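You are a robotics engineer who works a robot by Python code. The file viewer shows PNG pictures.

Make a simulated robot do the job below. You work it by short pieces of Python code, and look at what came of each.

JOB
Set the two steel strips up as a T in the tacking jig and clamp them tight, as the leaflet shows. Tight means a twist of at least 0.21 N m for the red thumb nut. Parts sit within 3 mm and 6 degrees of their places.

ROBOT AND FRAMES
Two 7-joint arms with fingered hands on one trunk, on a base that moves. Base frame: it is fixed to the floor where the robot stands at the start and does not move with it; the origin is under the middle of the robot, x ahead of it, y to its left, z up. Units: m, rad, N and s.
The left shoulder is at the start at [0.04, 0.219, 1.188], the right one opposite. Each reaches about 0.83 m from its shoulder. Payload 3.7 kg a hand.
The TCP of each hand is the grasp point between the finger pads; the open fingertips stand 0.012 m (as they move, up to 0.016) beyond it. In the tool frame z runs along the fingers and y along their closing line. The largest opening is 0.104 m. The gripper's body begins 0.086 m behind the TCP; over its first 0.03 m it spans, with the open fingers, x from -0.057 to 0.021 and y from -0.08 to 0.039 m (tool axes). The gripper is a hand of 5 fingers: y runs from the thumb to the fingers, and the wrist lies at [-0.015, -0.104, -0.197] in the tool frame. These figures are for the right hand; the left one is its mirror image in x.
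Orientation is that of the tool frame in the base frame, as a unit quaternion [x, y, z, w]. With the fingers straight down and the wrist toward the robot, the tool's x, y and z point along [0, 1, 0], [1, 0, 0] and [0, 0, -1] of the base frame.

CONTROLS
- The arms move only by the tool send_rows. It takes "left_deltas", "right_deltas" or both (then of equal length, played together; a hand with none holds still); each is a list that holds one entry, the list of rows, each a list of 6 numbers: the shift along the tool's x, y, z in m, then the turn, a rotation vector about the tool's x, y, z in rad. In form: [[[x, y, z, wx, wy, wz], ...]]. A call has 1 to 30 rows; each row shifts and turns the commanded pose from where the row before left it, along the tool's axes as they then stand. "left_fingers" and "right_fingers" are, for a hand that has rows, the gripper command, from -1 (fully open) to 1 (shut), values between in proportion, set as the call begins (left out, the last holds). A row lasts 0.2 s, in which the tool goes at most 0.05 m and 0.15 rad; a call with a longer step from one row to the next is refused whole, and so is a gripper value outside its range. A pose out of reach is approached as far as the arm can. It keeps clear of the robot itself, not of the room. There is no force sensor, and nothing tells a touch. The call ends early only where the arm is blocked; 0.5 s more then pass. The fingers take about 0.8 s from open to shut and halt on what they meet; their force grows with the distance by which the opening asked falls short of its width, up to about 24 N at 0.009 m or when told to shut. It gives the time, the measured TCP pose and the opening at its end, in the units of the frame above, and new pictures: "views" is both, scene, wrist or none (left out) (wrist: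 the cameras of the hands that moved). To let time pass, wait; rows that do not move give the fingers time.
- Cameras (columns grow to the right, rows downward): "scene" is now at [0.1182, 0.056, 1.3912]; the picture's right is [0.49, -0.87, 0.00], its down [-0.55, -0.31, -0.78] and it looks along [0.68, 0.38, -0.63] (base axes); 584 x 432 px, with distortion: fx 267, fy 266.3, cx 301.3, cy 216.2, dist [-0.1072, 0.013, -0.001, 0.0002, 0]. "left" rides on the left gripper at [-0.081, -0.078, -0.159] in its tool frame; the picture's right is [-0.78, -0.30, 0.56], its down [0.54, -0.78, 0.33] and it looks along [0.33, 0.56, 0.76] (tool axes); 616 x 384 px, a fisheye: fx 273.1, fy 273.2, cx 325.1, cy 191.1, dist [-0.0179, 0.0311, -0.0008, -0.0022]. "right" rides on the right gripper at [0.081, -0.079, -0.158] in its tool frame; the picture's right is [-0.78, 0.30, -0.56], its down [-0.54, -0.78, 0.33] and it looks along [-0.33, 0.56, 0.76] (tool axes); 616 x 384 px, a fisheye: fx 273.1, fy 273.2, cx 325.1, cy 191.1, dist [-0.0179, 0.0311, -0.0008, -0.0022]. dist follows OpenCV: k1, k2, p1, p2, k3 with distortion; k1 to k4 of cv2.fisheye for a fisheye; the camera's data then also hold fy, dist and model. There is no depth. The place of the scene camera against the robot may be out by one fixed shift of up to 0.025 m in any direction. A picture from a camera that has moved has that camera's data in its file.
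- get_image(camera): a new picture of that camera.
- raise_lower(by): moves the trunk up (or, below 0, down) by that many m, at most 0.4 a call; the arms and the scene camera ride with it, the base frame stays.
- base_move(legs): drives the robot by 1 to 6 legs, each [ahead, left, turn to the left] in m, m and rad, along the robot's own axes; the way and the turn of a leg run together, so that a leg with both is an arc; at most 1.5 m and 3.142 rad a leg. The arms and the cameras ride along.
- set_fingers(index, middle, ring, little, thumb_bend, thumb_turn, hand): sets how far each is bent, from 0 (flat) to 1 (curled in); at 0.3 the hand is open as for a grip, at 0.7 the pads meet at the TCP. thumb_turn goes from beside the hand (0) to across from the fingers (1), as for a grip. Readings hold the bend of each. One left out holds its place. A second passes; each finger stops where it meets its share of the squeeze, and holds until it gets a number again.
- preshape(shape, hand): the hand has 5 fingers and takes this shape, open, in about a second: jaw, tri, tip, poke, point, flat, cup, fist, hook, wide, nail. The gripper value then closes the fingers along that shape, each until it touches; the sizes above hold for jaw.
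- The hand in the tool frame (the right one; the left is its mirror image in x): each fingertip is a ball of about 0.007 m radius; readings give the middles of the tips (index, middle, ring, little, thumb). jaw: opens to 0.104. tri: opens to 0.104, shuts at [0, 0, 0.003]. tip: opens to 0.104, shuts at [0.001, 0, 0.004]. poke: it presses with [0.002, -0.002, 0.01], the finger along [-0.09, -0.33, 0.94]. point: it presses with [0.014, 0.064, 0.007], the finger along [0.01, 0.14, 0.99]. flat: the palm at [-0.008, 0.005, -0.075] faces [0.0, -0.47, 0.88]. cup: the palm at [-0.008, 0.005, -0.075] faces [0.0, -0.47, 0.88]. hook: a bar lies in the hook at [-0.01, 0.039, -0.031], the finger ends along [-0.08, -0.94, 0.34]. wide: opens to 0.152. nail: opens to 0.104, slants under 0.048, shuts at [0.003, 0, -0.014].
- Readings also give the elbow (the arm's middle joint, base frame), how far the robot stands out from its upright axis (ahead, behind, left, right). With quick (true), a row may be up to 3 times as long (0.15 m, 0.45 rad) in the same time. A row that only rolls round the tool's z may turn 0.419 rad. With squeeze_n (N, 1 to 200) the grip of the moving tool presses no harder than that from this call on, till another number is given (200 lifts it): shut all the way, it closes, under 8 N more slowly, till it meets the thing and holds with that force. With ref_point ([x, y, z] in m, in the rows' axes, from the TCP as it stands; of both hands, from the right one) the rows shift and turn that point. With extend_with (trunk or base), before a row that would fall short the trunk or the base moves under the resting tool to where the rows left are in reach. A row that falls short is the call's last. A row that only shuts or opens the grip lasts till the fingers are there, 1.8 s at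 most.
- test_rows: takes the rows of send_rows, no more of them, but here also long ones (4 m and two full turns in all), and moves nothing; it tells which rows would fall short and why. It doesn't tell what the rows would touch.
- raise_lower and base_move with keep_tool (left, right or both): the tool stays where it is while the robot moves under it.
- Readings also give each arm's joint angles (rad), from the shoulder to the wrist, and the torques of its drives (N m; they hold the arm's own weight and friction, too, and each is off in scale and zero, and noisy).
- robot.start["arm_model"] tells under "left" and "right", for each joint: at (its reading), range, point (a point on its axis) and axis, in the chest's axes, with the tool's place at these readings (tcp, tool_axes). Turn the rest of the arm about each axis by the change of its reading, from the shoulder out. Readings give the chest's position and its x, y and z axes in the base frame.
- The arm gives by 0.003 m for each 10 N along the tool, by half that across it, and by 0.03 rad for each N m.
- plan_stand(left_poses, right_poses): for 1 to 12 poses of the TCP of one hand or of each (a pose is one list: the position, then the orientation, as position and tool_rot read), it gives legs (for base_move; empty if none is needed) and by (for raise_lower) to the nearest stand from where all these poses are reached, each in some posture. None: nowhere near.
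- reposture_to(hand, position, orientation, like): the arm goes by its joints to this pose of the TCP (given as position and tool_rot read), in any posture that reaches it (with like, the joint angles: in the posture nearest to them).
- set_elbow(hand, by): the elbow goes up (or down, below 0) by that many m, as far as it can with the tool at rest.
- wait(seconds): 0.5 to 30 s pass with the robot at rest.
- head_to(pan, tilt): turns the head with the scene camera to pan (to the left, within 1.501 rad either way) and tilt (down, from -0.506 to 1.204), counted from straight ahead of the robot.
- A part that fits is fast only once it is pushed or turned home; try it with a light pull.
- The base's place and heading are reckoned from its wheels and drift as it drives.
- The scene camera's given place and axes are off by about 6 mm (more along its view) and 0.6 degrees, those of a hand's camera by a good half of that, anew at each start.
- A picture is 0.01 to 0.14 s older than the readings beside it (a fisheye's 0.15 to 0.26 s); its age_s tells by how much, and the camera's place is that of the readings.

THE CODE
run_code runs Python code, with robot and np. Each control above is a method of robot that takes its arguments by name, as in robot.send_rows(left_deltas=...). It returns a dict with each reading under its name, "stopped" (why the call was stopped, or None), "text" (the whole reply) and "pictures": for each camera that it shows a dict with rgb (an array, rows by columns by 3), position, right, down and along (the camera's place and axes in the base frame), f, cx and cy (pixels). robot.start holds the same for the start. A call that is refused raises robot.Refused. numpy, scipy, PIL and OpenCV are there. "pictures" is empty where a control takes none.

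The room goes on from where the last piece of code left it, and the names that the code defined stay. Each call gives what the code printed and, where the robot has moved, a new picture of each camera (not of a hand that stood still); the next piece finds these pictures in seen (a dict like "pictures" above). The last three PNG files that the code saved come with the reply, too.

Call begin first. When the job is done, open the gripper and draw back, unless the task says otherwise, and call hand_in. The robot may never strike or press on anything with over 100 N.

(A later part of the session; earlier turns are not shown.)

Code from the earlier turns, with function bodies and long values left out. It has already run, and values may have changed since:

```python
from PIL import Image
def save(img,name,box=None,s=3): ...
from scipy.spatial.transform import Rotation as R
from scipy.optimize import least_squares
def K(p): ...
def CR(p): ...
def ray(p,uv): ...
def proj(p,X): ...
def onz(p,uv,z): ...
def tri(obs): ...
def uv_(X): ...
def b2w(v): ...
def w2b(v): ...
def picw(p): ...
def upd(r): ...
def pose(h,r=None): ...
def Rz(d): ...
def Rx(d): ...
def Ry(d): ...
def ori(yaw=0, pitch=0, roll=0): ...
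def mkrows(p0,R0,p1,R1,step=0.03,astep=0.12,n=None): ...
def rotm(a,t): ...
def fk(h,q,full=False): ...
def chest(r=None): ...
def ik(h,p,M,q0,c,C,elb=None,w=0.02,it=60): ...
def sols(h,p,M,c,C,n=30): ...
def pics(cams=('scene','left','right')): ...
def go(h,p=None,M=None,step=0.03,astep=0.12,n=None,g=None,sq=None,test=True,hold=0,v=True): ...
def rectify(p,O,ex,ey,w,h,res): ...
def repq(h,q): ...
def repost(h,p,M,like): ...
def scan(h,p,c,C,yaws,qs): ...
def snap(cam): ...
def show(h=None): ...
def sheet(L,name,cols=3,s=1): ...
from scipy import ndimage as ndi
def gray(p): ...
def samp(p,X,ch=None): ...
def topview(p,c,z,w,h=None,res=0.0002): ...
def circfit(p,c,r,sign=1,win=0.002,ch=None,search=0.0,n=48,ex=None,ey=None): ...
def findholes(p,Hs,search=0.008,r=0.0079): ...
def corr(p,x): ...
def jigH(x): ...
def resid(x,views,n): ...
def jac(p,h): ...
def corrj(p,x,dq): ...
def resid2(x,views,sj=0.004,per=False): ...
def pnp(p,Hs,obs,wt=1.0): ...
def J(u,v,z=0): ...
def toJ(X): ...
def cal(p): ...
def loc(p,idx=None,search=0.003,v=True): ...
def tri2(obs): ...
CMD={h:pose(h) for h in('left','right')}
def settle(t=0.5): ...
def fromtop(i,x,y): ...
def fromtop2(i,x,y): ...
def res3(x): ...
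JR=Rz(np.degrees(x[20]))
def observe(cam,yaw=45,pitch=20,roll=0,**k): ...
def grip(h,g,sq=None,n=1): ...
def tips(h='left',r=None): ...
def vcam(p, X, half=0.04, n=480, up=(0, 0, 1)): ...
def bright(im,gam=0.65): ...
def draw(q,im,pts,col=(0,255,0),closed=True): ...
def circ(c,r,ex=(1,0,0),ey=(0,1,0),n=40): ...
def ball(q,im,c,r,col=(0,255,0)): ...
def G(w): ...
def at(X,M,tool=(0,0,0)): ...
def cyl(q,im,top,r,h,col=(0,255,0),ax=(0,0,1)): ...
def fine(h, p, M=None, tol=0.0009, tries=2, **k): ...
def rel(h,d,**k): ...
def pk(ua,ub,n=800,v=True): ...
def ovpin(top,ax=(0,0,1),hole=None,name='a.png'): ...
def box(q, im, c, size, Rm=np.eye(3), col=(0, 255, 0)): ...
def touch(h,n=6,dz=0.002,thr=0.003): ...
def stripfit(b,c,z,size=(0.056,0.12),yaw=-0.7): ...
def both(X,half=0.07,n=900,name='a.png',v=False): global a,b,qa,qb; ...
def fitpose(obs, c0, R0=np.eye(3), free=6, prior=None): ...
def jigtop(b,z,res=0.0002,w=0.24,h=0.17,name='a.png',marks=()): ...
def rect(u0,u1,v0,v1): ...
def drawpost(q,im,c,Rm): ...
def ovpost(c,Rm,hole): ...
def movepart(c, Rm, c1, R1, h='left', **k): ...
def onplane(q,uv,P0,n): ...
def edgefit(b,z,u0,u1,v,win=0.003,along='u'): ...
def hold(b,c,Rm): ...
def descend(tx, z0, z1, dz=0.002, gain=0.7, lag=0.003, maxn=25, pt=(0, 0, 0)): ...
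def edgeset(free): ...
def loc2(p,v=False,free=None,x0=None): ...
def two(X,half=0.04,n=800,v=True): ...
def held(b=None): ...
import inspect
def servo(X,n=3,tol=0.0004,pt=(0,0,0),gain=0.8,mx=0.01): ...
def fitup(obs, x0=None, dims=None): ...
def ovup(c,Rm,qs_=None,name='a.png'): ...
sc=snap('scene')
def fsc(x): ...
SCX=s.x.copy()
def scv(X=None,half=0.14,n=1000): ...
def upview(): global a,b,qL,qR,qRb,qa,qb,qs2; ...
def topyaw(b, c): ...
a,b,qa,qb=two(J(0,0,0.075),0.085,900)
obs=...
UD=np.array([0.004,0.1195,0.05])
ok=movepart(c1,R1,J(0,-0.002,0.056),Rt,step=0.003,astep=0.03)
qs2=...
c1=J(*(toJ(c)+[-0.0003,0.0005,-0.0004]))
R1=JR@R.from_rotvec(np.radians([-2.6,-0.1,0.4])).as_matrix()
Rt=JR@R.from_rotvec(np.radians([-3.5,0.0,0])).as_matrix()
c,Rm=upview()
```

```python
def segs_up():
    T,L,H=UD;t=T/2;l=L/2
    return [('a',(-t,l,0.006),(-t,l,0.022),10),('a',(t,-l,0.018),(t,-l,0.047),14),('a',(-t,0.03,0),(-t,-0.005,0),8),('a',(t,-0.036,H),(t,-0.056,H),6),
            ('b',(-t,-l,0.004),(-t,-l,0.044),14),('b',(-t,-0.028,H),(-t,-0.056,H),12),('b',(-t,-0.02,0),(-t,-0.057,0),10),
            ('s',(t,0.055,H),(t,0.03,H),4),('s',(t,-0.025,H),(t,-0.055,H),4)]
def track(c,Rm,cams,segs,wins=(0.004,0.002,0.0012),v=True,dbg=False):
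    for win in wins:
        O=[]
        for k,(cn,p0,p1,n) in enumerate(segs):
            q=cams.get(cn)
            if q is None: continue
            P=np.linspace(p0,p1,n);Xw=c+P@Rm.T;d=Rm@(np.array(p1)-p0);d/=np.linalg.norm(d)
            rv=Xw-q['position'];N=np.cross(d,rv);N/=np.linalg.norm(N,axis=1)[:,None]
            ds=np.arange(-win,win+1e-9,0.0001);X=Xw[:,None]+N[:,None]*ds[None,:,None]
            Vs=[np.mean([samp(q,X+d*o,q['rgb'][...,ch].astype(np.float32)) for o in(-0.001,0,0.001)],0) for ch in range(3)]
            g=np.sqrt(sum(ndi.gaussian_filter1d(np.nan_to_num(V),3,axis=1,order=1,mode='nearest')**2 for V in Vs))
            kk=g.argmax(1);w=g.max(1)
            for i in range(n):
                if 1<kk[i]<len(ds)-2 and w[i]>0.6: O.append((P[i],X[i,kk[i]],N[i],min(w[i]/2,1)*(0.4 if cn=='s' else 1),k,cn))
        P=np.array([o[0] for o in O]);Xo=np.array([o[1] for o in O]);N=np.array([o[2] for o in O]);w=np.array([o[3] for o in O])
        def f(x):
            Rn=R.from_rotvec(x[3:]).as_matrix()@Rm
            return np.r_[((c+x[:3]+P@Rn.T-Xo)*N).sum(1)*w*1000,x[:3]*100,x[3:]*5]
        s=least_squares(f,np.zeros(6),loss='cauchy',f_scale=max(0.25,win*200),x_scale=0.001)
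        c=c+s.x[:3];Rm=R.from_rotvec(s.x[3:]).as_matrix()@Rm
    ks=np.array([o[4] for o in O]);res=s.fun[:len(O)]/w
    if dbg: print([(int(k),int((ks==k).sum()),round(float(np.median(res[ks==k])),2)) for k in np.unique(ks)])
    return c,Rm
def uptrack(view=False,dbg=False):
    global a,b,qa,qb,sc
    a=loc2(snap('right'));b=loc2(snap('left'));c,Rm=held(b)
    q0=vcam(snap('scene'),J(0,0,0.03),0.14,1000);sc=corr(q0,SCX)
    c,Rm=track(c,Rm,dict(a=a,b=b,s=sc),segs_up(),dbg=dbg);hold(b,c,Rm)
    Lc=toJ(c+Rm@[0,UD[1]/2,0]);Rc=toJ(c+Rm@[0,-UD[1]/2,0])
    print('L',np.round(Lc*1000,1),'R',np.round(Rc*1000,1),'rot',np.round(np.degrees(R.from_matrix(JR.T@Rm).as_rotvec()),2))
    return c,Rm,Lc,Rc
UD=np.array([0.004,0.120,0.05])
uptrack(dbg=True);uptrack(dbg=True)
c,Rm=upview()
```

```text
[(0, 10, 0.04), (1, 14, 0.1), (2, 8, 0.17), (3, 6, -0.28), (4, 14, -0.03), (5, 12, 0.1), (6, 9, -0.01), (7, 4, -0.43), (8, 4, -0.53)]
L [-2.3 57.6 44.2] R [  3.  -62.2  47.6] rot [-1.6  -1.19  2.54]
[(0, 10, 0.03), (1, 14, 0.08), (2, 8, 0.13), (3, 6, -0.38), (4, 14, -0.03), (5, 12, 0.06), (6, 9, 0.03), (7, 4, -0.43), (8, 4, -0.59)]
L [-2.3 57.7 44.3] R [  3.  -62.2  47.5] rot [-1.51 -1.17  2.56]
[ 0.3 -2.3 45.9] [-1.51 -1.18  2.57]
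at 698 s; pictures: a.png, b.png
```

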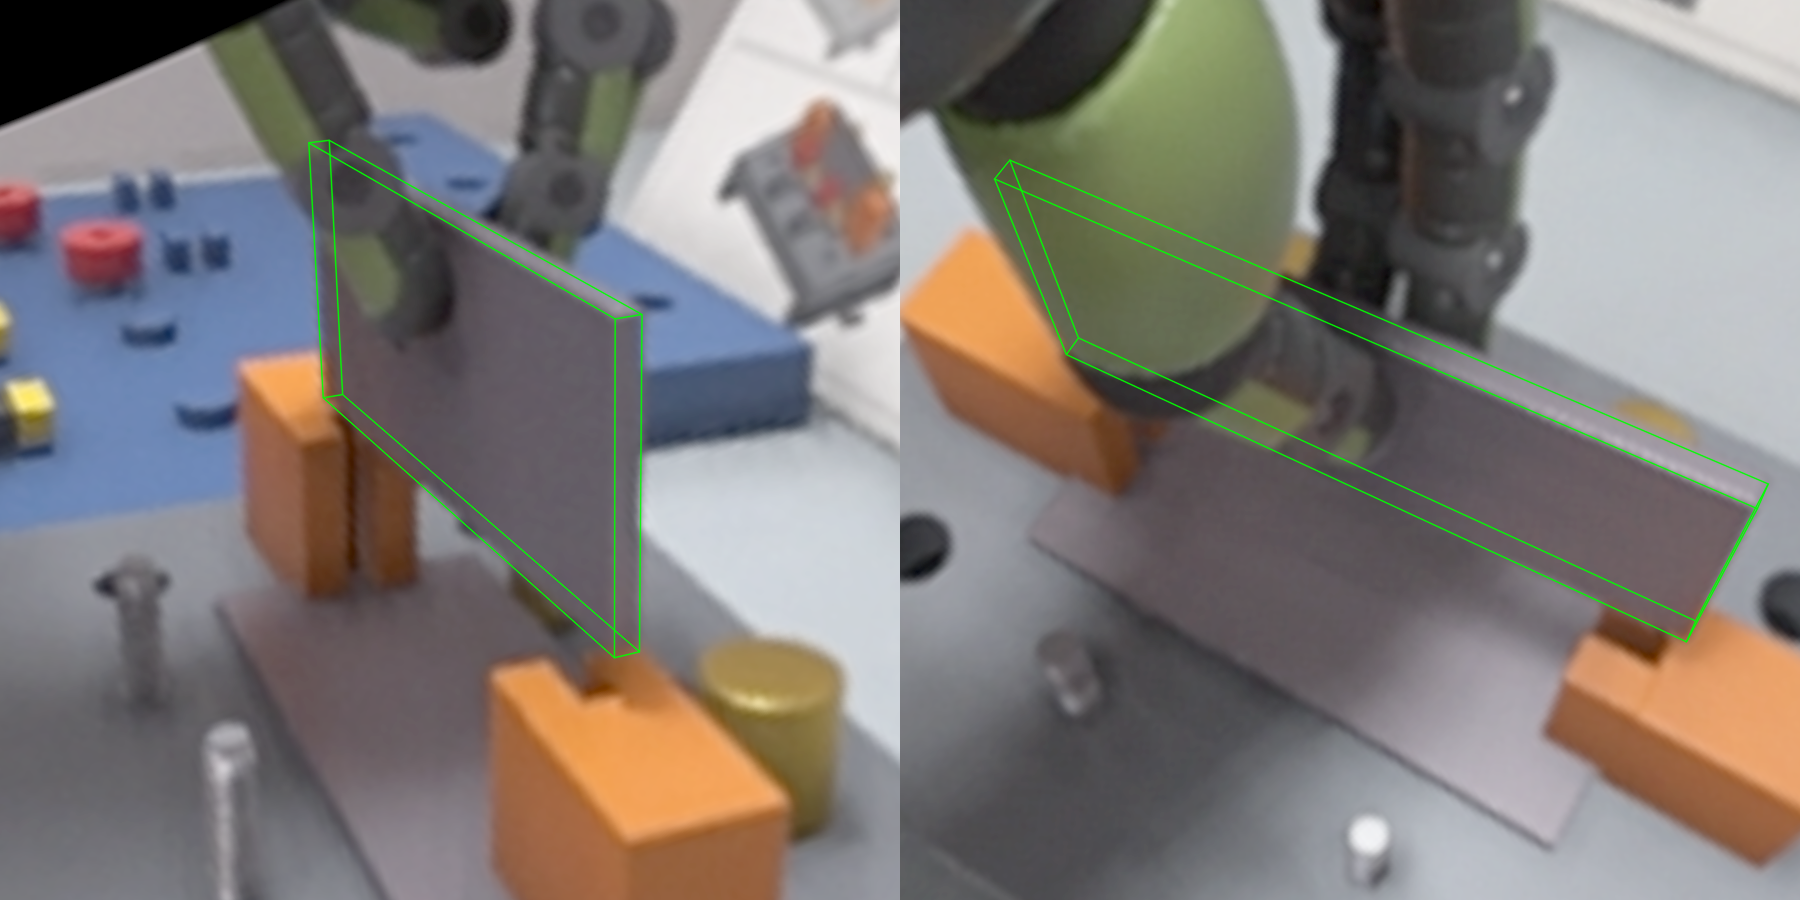

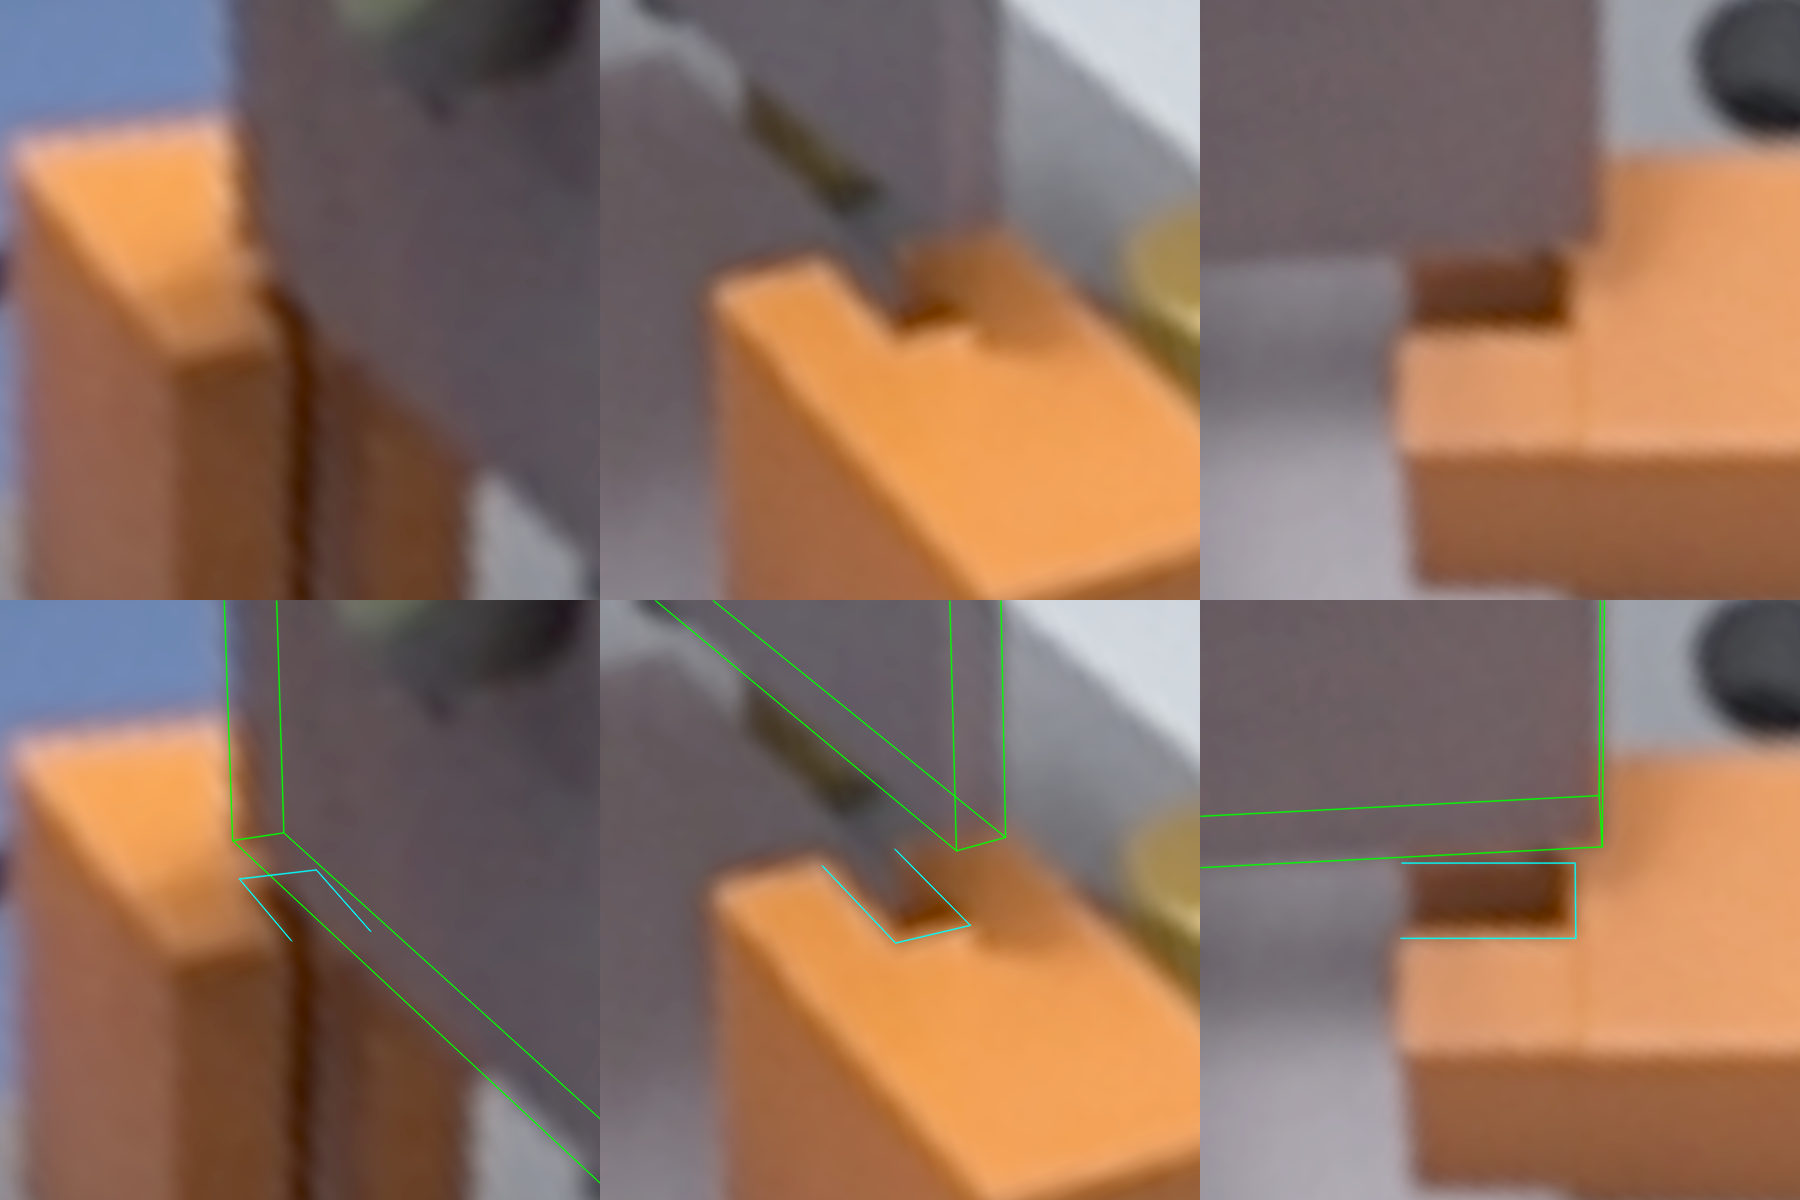

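```python
UD=np.array([0.0045,0.120,0.05])
def upstep(vL=None,vR=None,dz=0,gy=0.8,gt=0.8,dead=0.0003,st=None):
    c,Rm,Lc,Rc=st or uptrack()
    yaw=(Rc[0]-Lc[0])/UD[1];du=-(Lc[0]+Rc[0])/2;dv=(vL-Lc[1]) if vL is not None else (vR-Rc[1])
    dyaw=-yaw*gy if abs(yaw)*0.06>dead else 0
    d=np.array([du*gt if abs(du)>dead*0.6 else 0,dv*gt if abs(dv)>dead*0.6 else 0,dz]);d[:2]=np.clip(d[:2],-0.002,0.002)
    go('left',CMD['left'][0]+JR@d+1e-7,Rz(np.degrees(dyaw))@CMD['left'][1],astep=0.015,v=False,test=False);settle()
    return uptrack()
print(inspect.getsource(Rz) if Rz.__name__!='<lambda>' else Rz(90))
st=uptrack()
for i in range(5):
    st=upstep(vL=0.0585,dz=-0.001 if st[2][2]>0.0428 else 0,st=st)
c,Rm=upview()
```

```text
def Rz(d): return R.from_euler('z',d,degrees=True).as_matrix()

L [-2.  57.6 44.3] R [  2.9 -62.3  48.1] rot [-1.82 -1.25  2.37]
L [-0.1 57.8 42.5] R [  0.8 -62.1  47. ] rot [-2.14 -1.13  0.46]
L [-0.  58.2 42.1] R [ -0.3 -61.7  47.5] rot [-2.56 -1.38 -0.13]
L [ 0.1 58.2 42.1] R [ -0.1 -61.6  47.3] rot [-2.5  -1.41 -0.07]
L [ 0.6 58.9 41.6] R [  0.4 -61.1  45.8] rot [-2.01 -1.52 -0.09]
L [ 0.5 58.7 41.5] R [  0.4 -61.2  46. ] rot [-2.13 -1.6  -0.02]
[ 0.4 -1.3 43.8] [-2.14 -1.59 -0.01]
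at 703 s; pictures: scene, a.png, b.png
```

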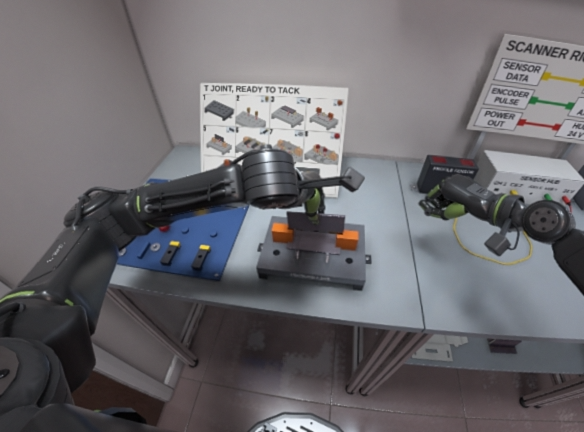

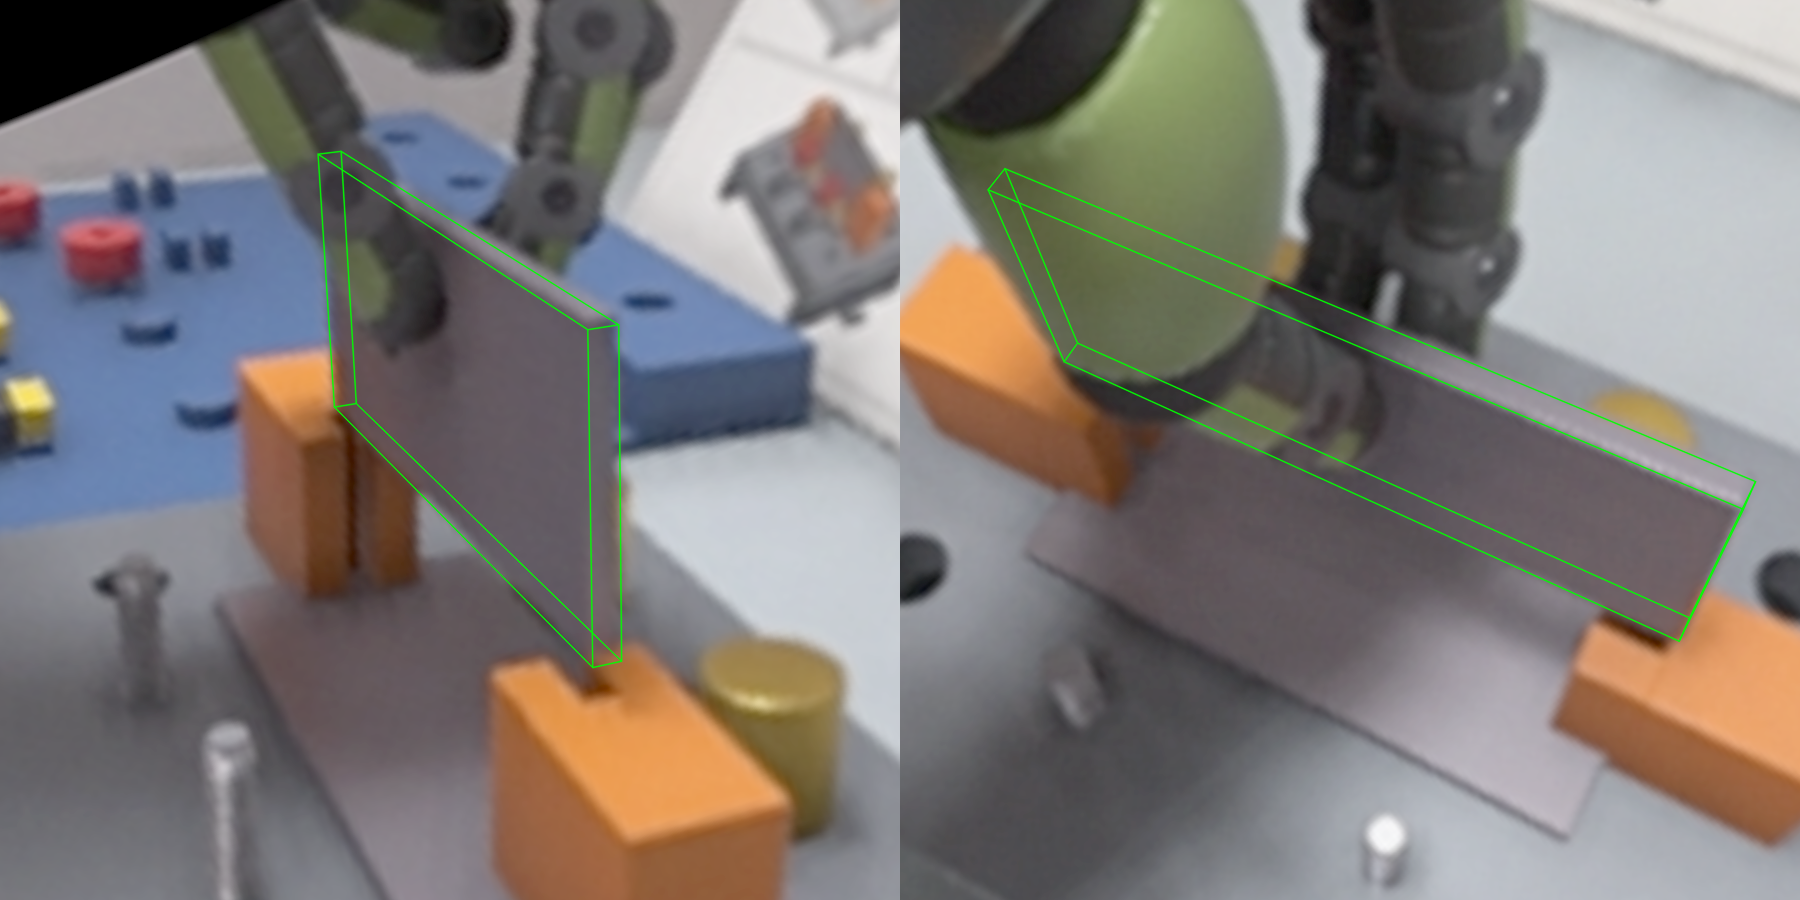

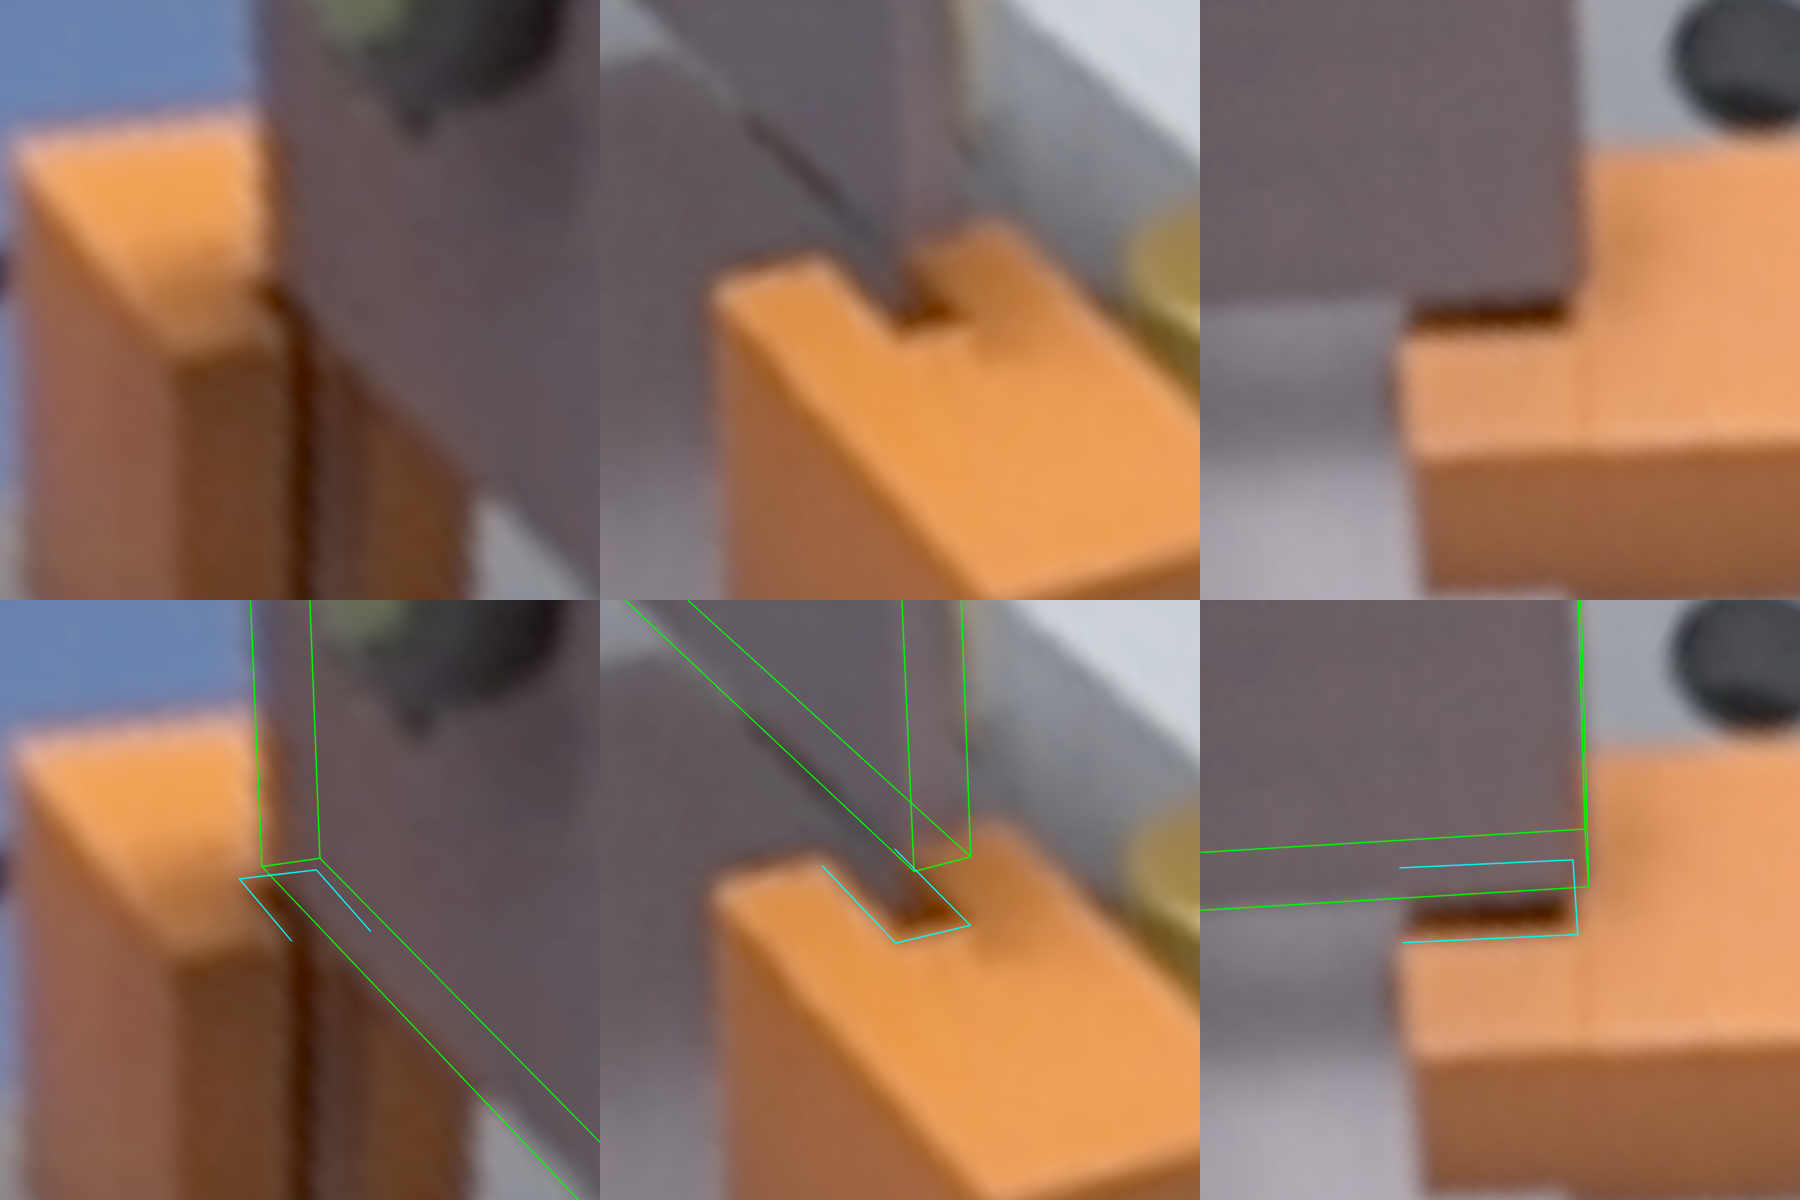

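```python
st=uptrack()
for i in range(5):
    st=upstep(vL=0.0587,dz=-0.001,st=st,gt=0.6)
    if st[2][2]<0.0383 or st[3][2]<0.0415: break
c,Rm=upview()
```

```text
L [ 0.4 58.6 41.7] R [  0.2 -61.3  46.3] rot [-2.2  -1.62 -0.09]
L [-0.5 59.8 41.9] R [  0.6 -60.2  43.9] rot [-0.99 -0.35  0.51]
L [-0.6 59.2 40.6] R [ -0.7 -60.8  42.7] rot [-1.02 -0.23 -0.04]
L [-0.5 59.  40. ] R [ -0.5 -61.   42.2] rot [-1.06 -0.35 -0.  ]
L [ 1.3 58.7 37.6] R [  0.  -61.3  37.3] rot [ 0.16  0.66 -0.58]
[ 0.6 -1.2 37.5] [ 0.15  0.65 -0.56]
at 707 s; pictures: scene, left, a.png, b.png
```

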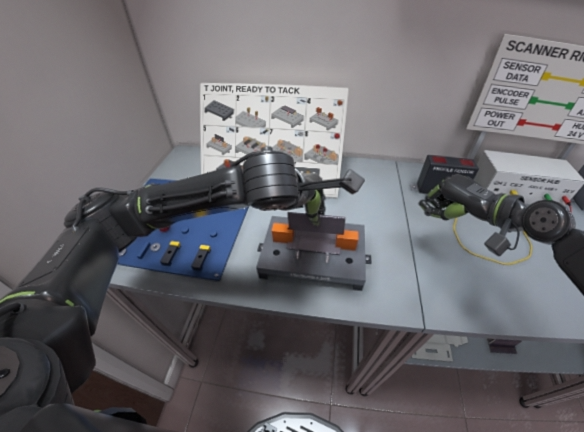

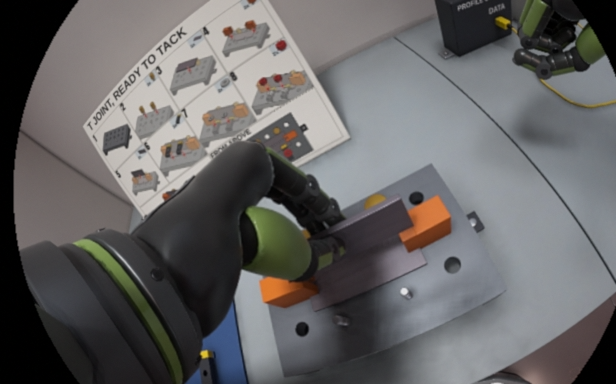

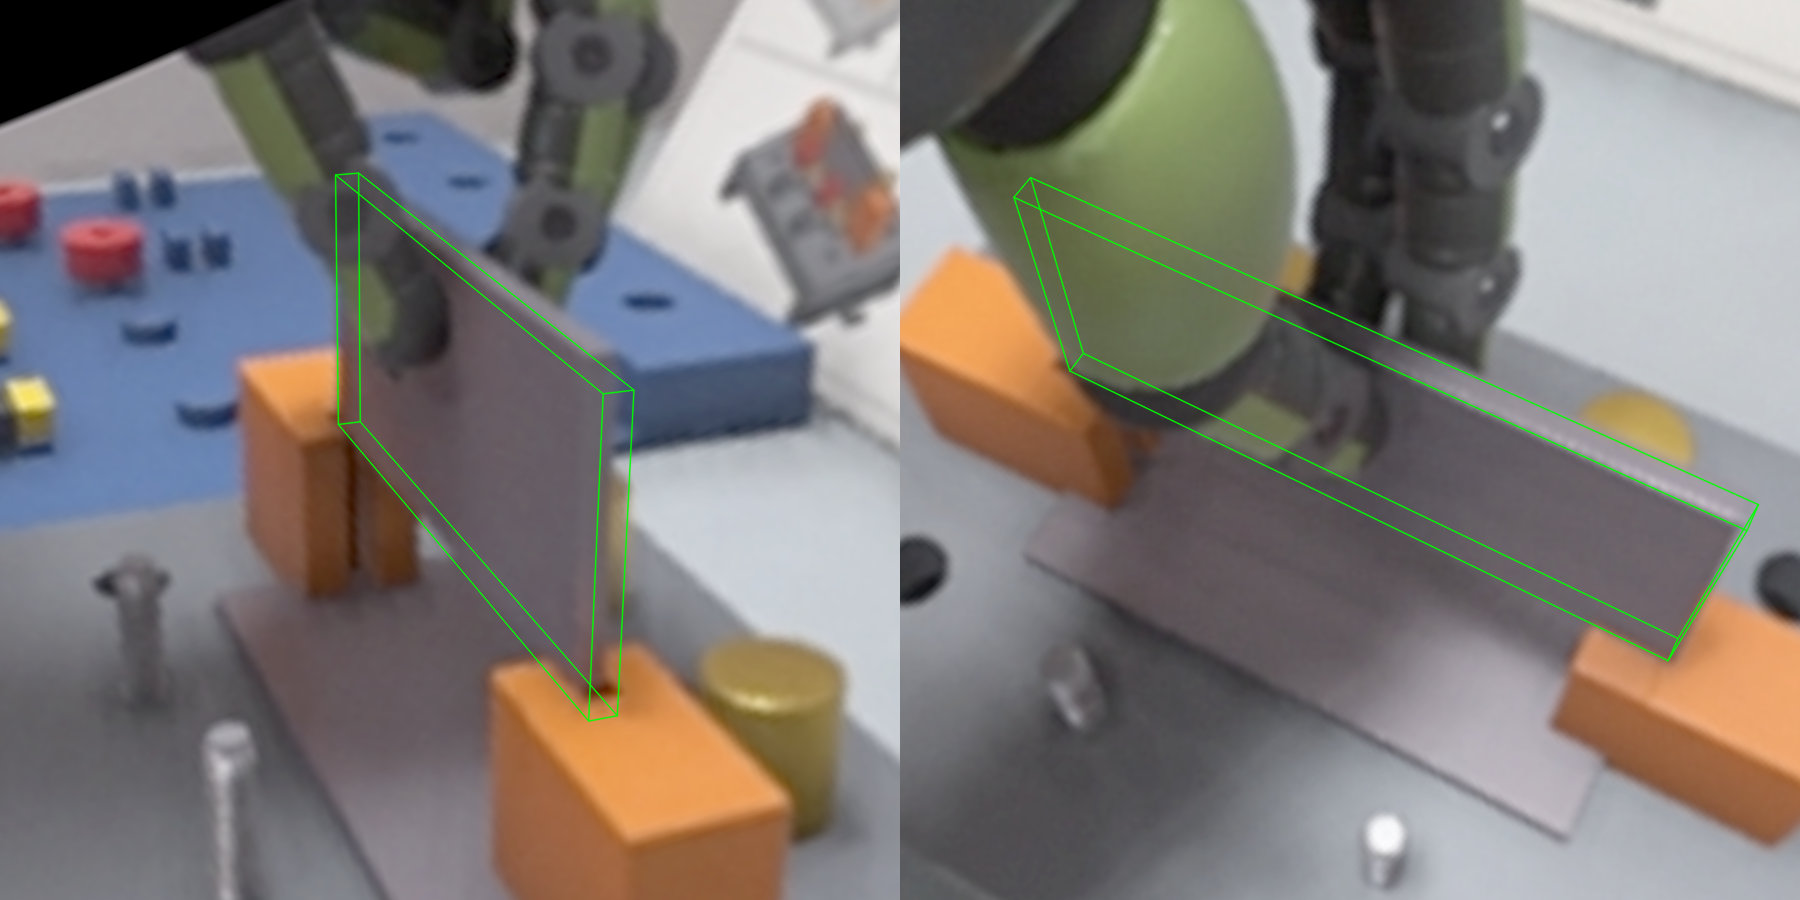

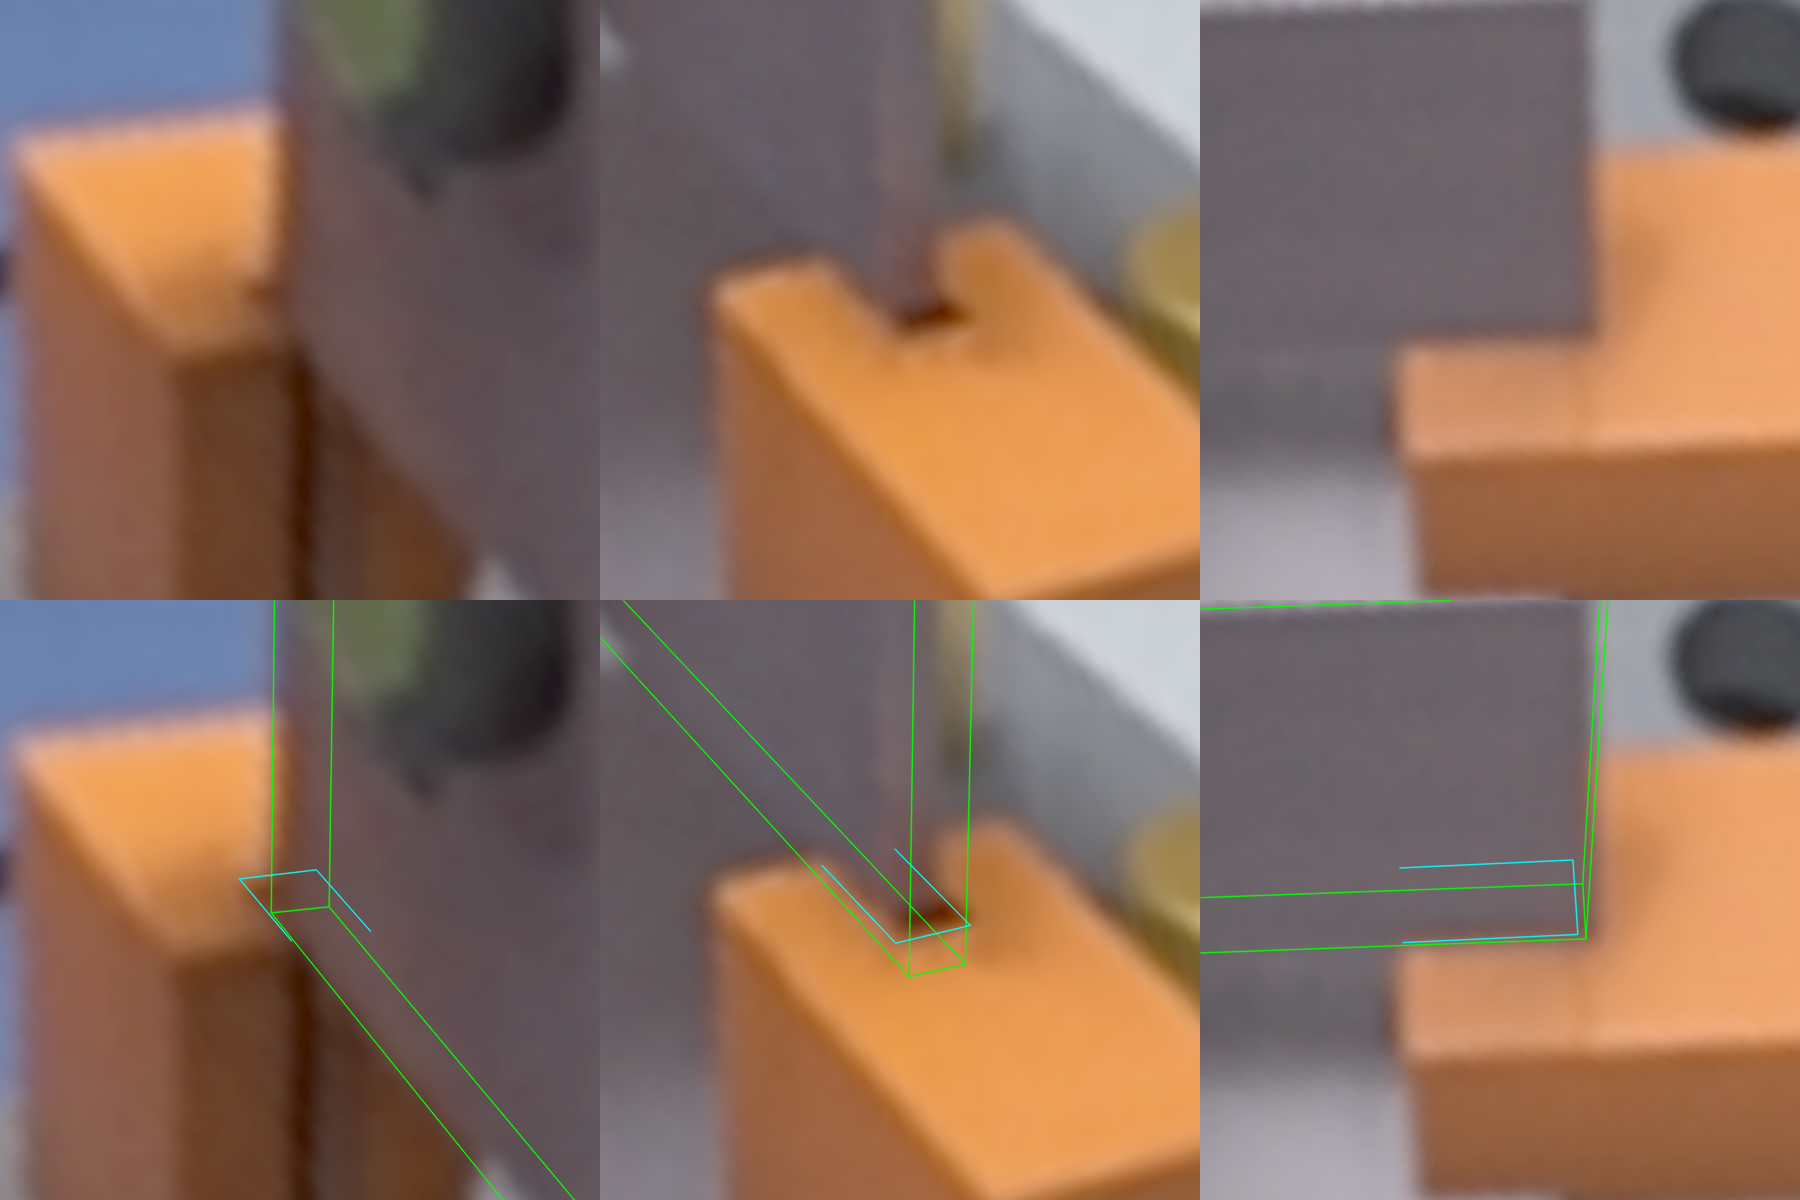

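```python
def segs_up():
    T,L,H=UD;t=T/2;l=L/2
    return [('a',(-t,l,0.006),(-t,l,0.022),10),('a',(t,-l,0.037),(t,-l,0.048),10),('a',(-t,0.045,0),(-t,0.015,0),8),('a',(t,-0.040,H),(t,-0.057,H),8),('a',(-t,-0.036,H),(-t,-0.057,H),8),
            ('b',(-t,-l,0.003),(-t,-l,0.044),14),('b',(-t,-0.028,H),(-t,-0.056,H),12),('b',(-t,-0.02,0),(-t,-0.044,0),8),
            ('s',(t,0.055,H),(t,0.03,H),4),('s',(t,-0.025,H),(t,-0.055,H),4)]
obs=[(qa,(586,364),(-1,-1,1)),(qa,(613,357),(1,-1,1)),(qa,(578,688),(-1,-1,0)),(qb,(841,530),(-1,-1,1)),(qb,(776,653),(-1,-1,0)),(qa,(341,420),(-1,1,0))]
c1,R1,_=fitup(obs,dims=UD)
c1,R1=track(c1,R1,dict(a=a,b=b,s=sc),segs_up(),wins=(0.0018,0.0012),dbg=True);hold(b,c1,R1)
print(toJ(c1+R1@[0,.06,0])*1000,toJ(c1+R1@[0,-.06,0])*1000)
c,Rm=upview();ovup(c,Rm,[sc],'c.png')
```

```text
pos [ 0.3 -1.6 40.6] rot [-1.43 -1.13 -1.28] dims [  4. 119.  48.] res [-3.5 -3.5  0.8 -1.1  5.3  6.5  0.2 -2.3 -3.   3.8 -0.3 -2.1  0.   0.   0. ]
[(0, 10, 0.01), (1, 10, 0.17), (2, 8, -0.15), (3, 8, 0.92), (4, 8, -0.68), (5, 14, -0.04), (6, 12, 0.09), (7, 5, 0.16), (8, 4, -0.22), (9, 4, -0.12)]
[ 1.1772 57.8757 37.2548] [ -1.6341 -62.0211  41.3587]
[-0.2 -2.1 39.3] [-1.95  0.23 -1.34]
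at 707 s; pictures: a.png, b.png, c.png
```

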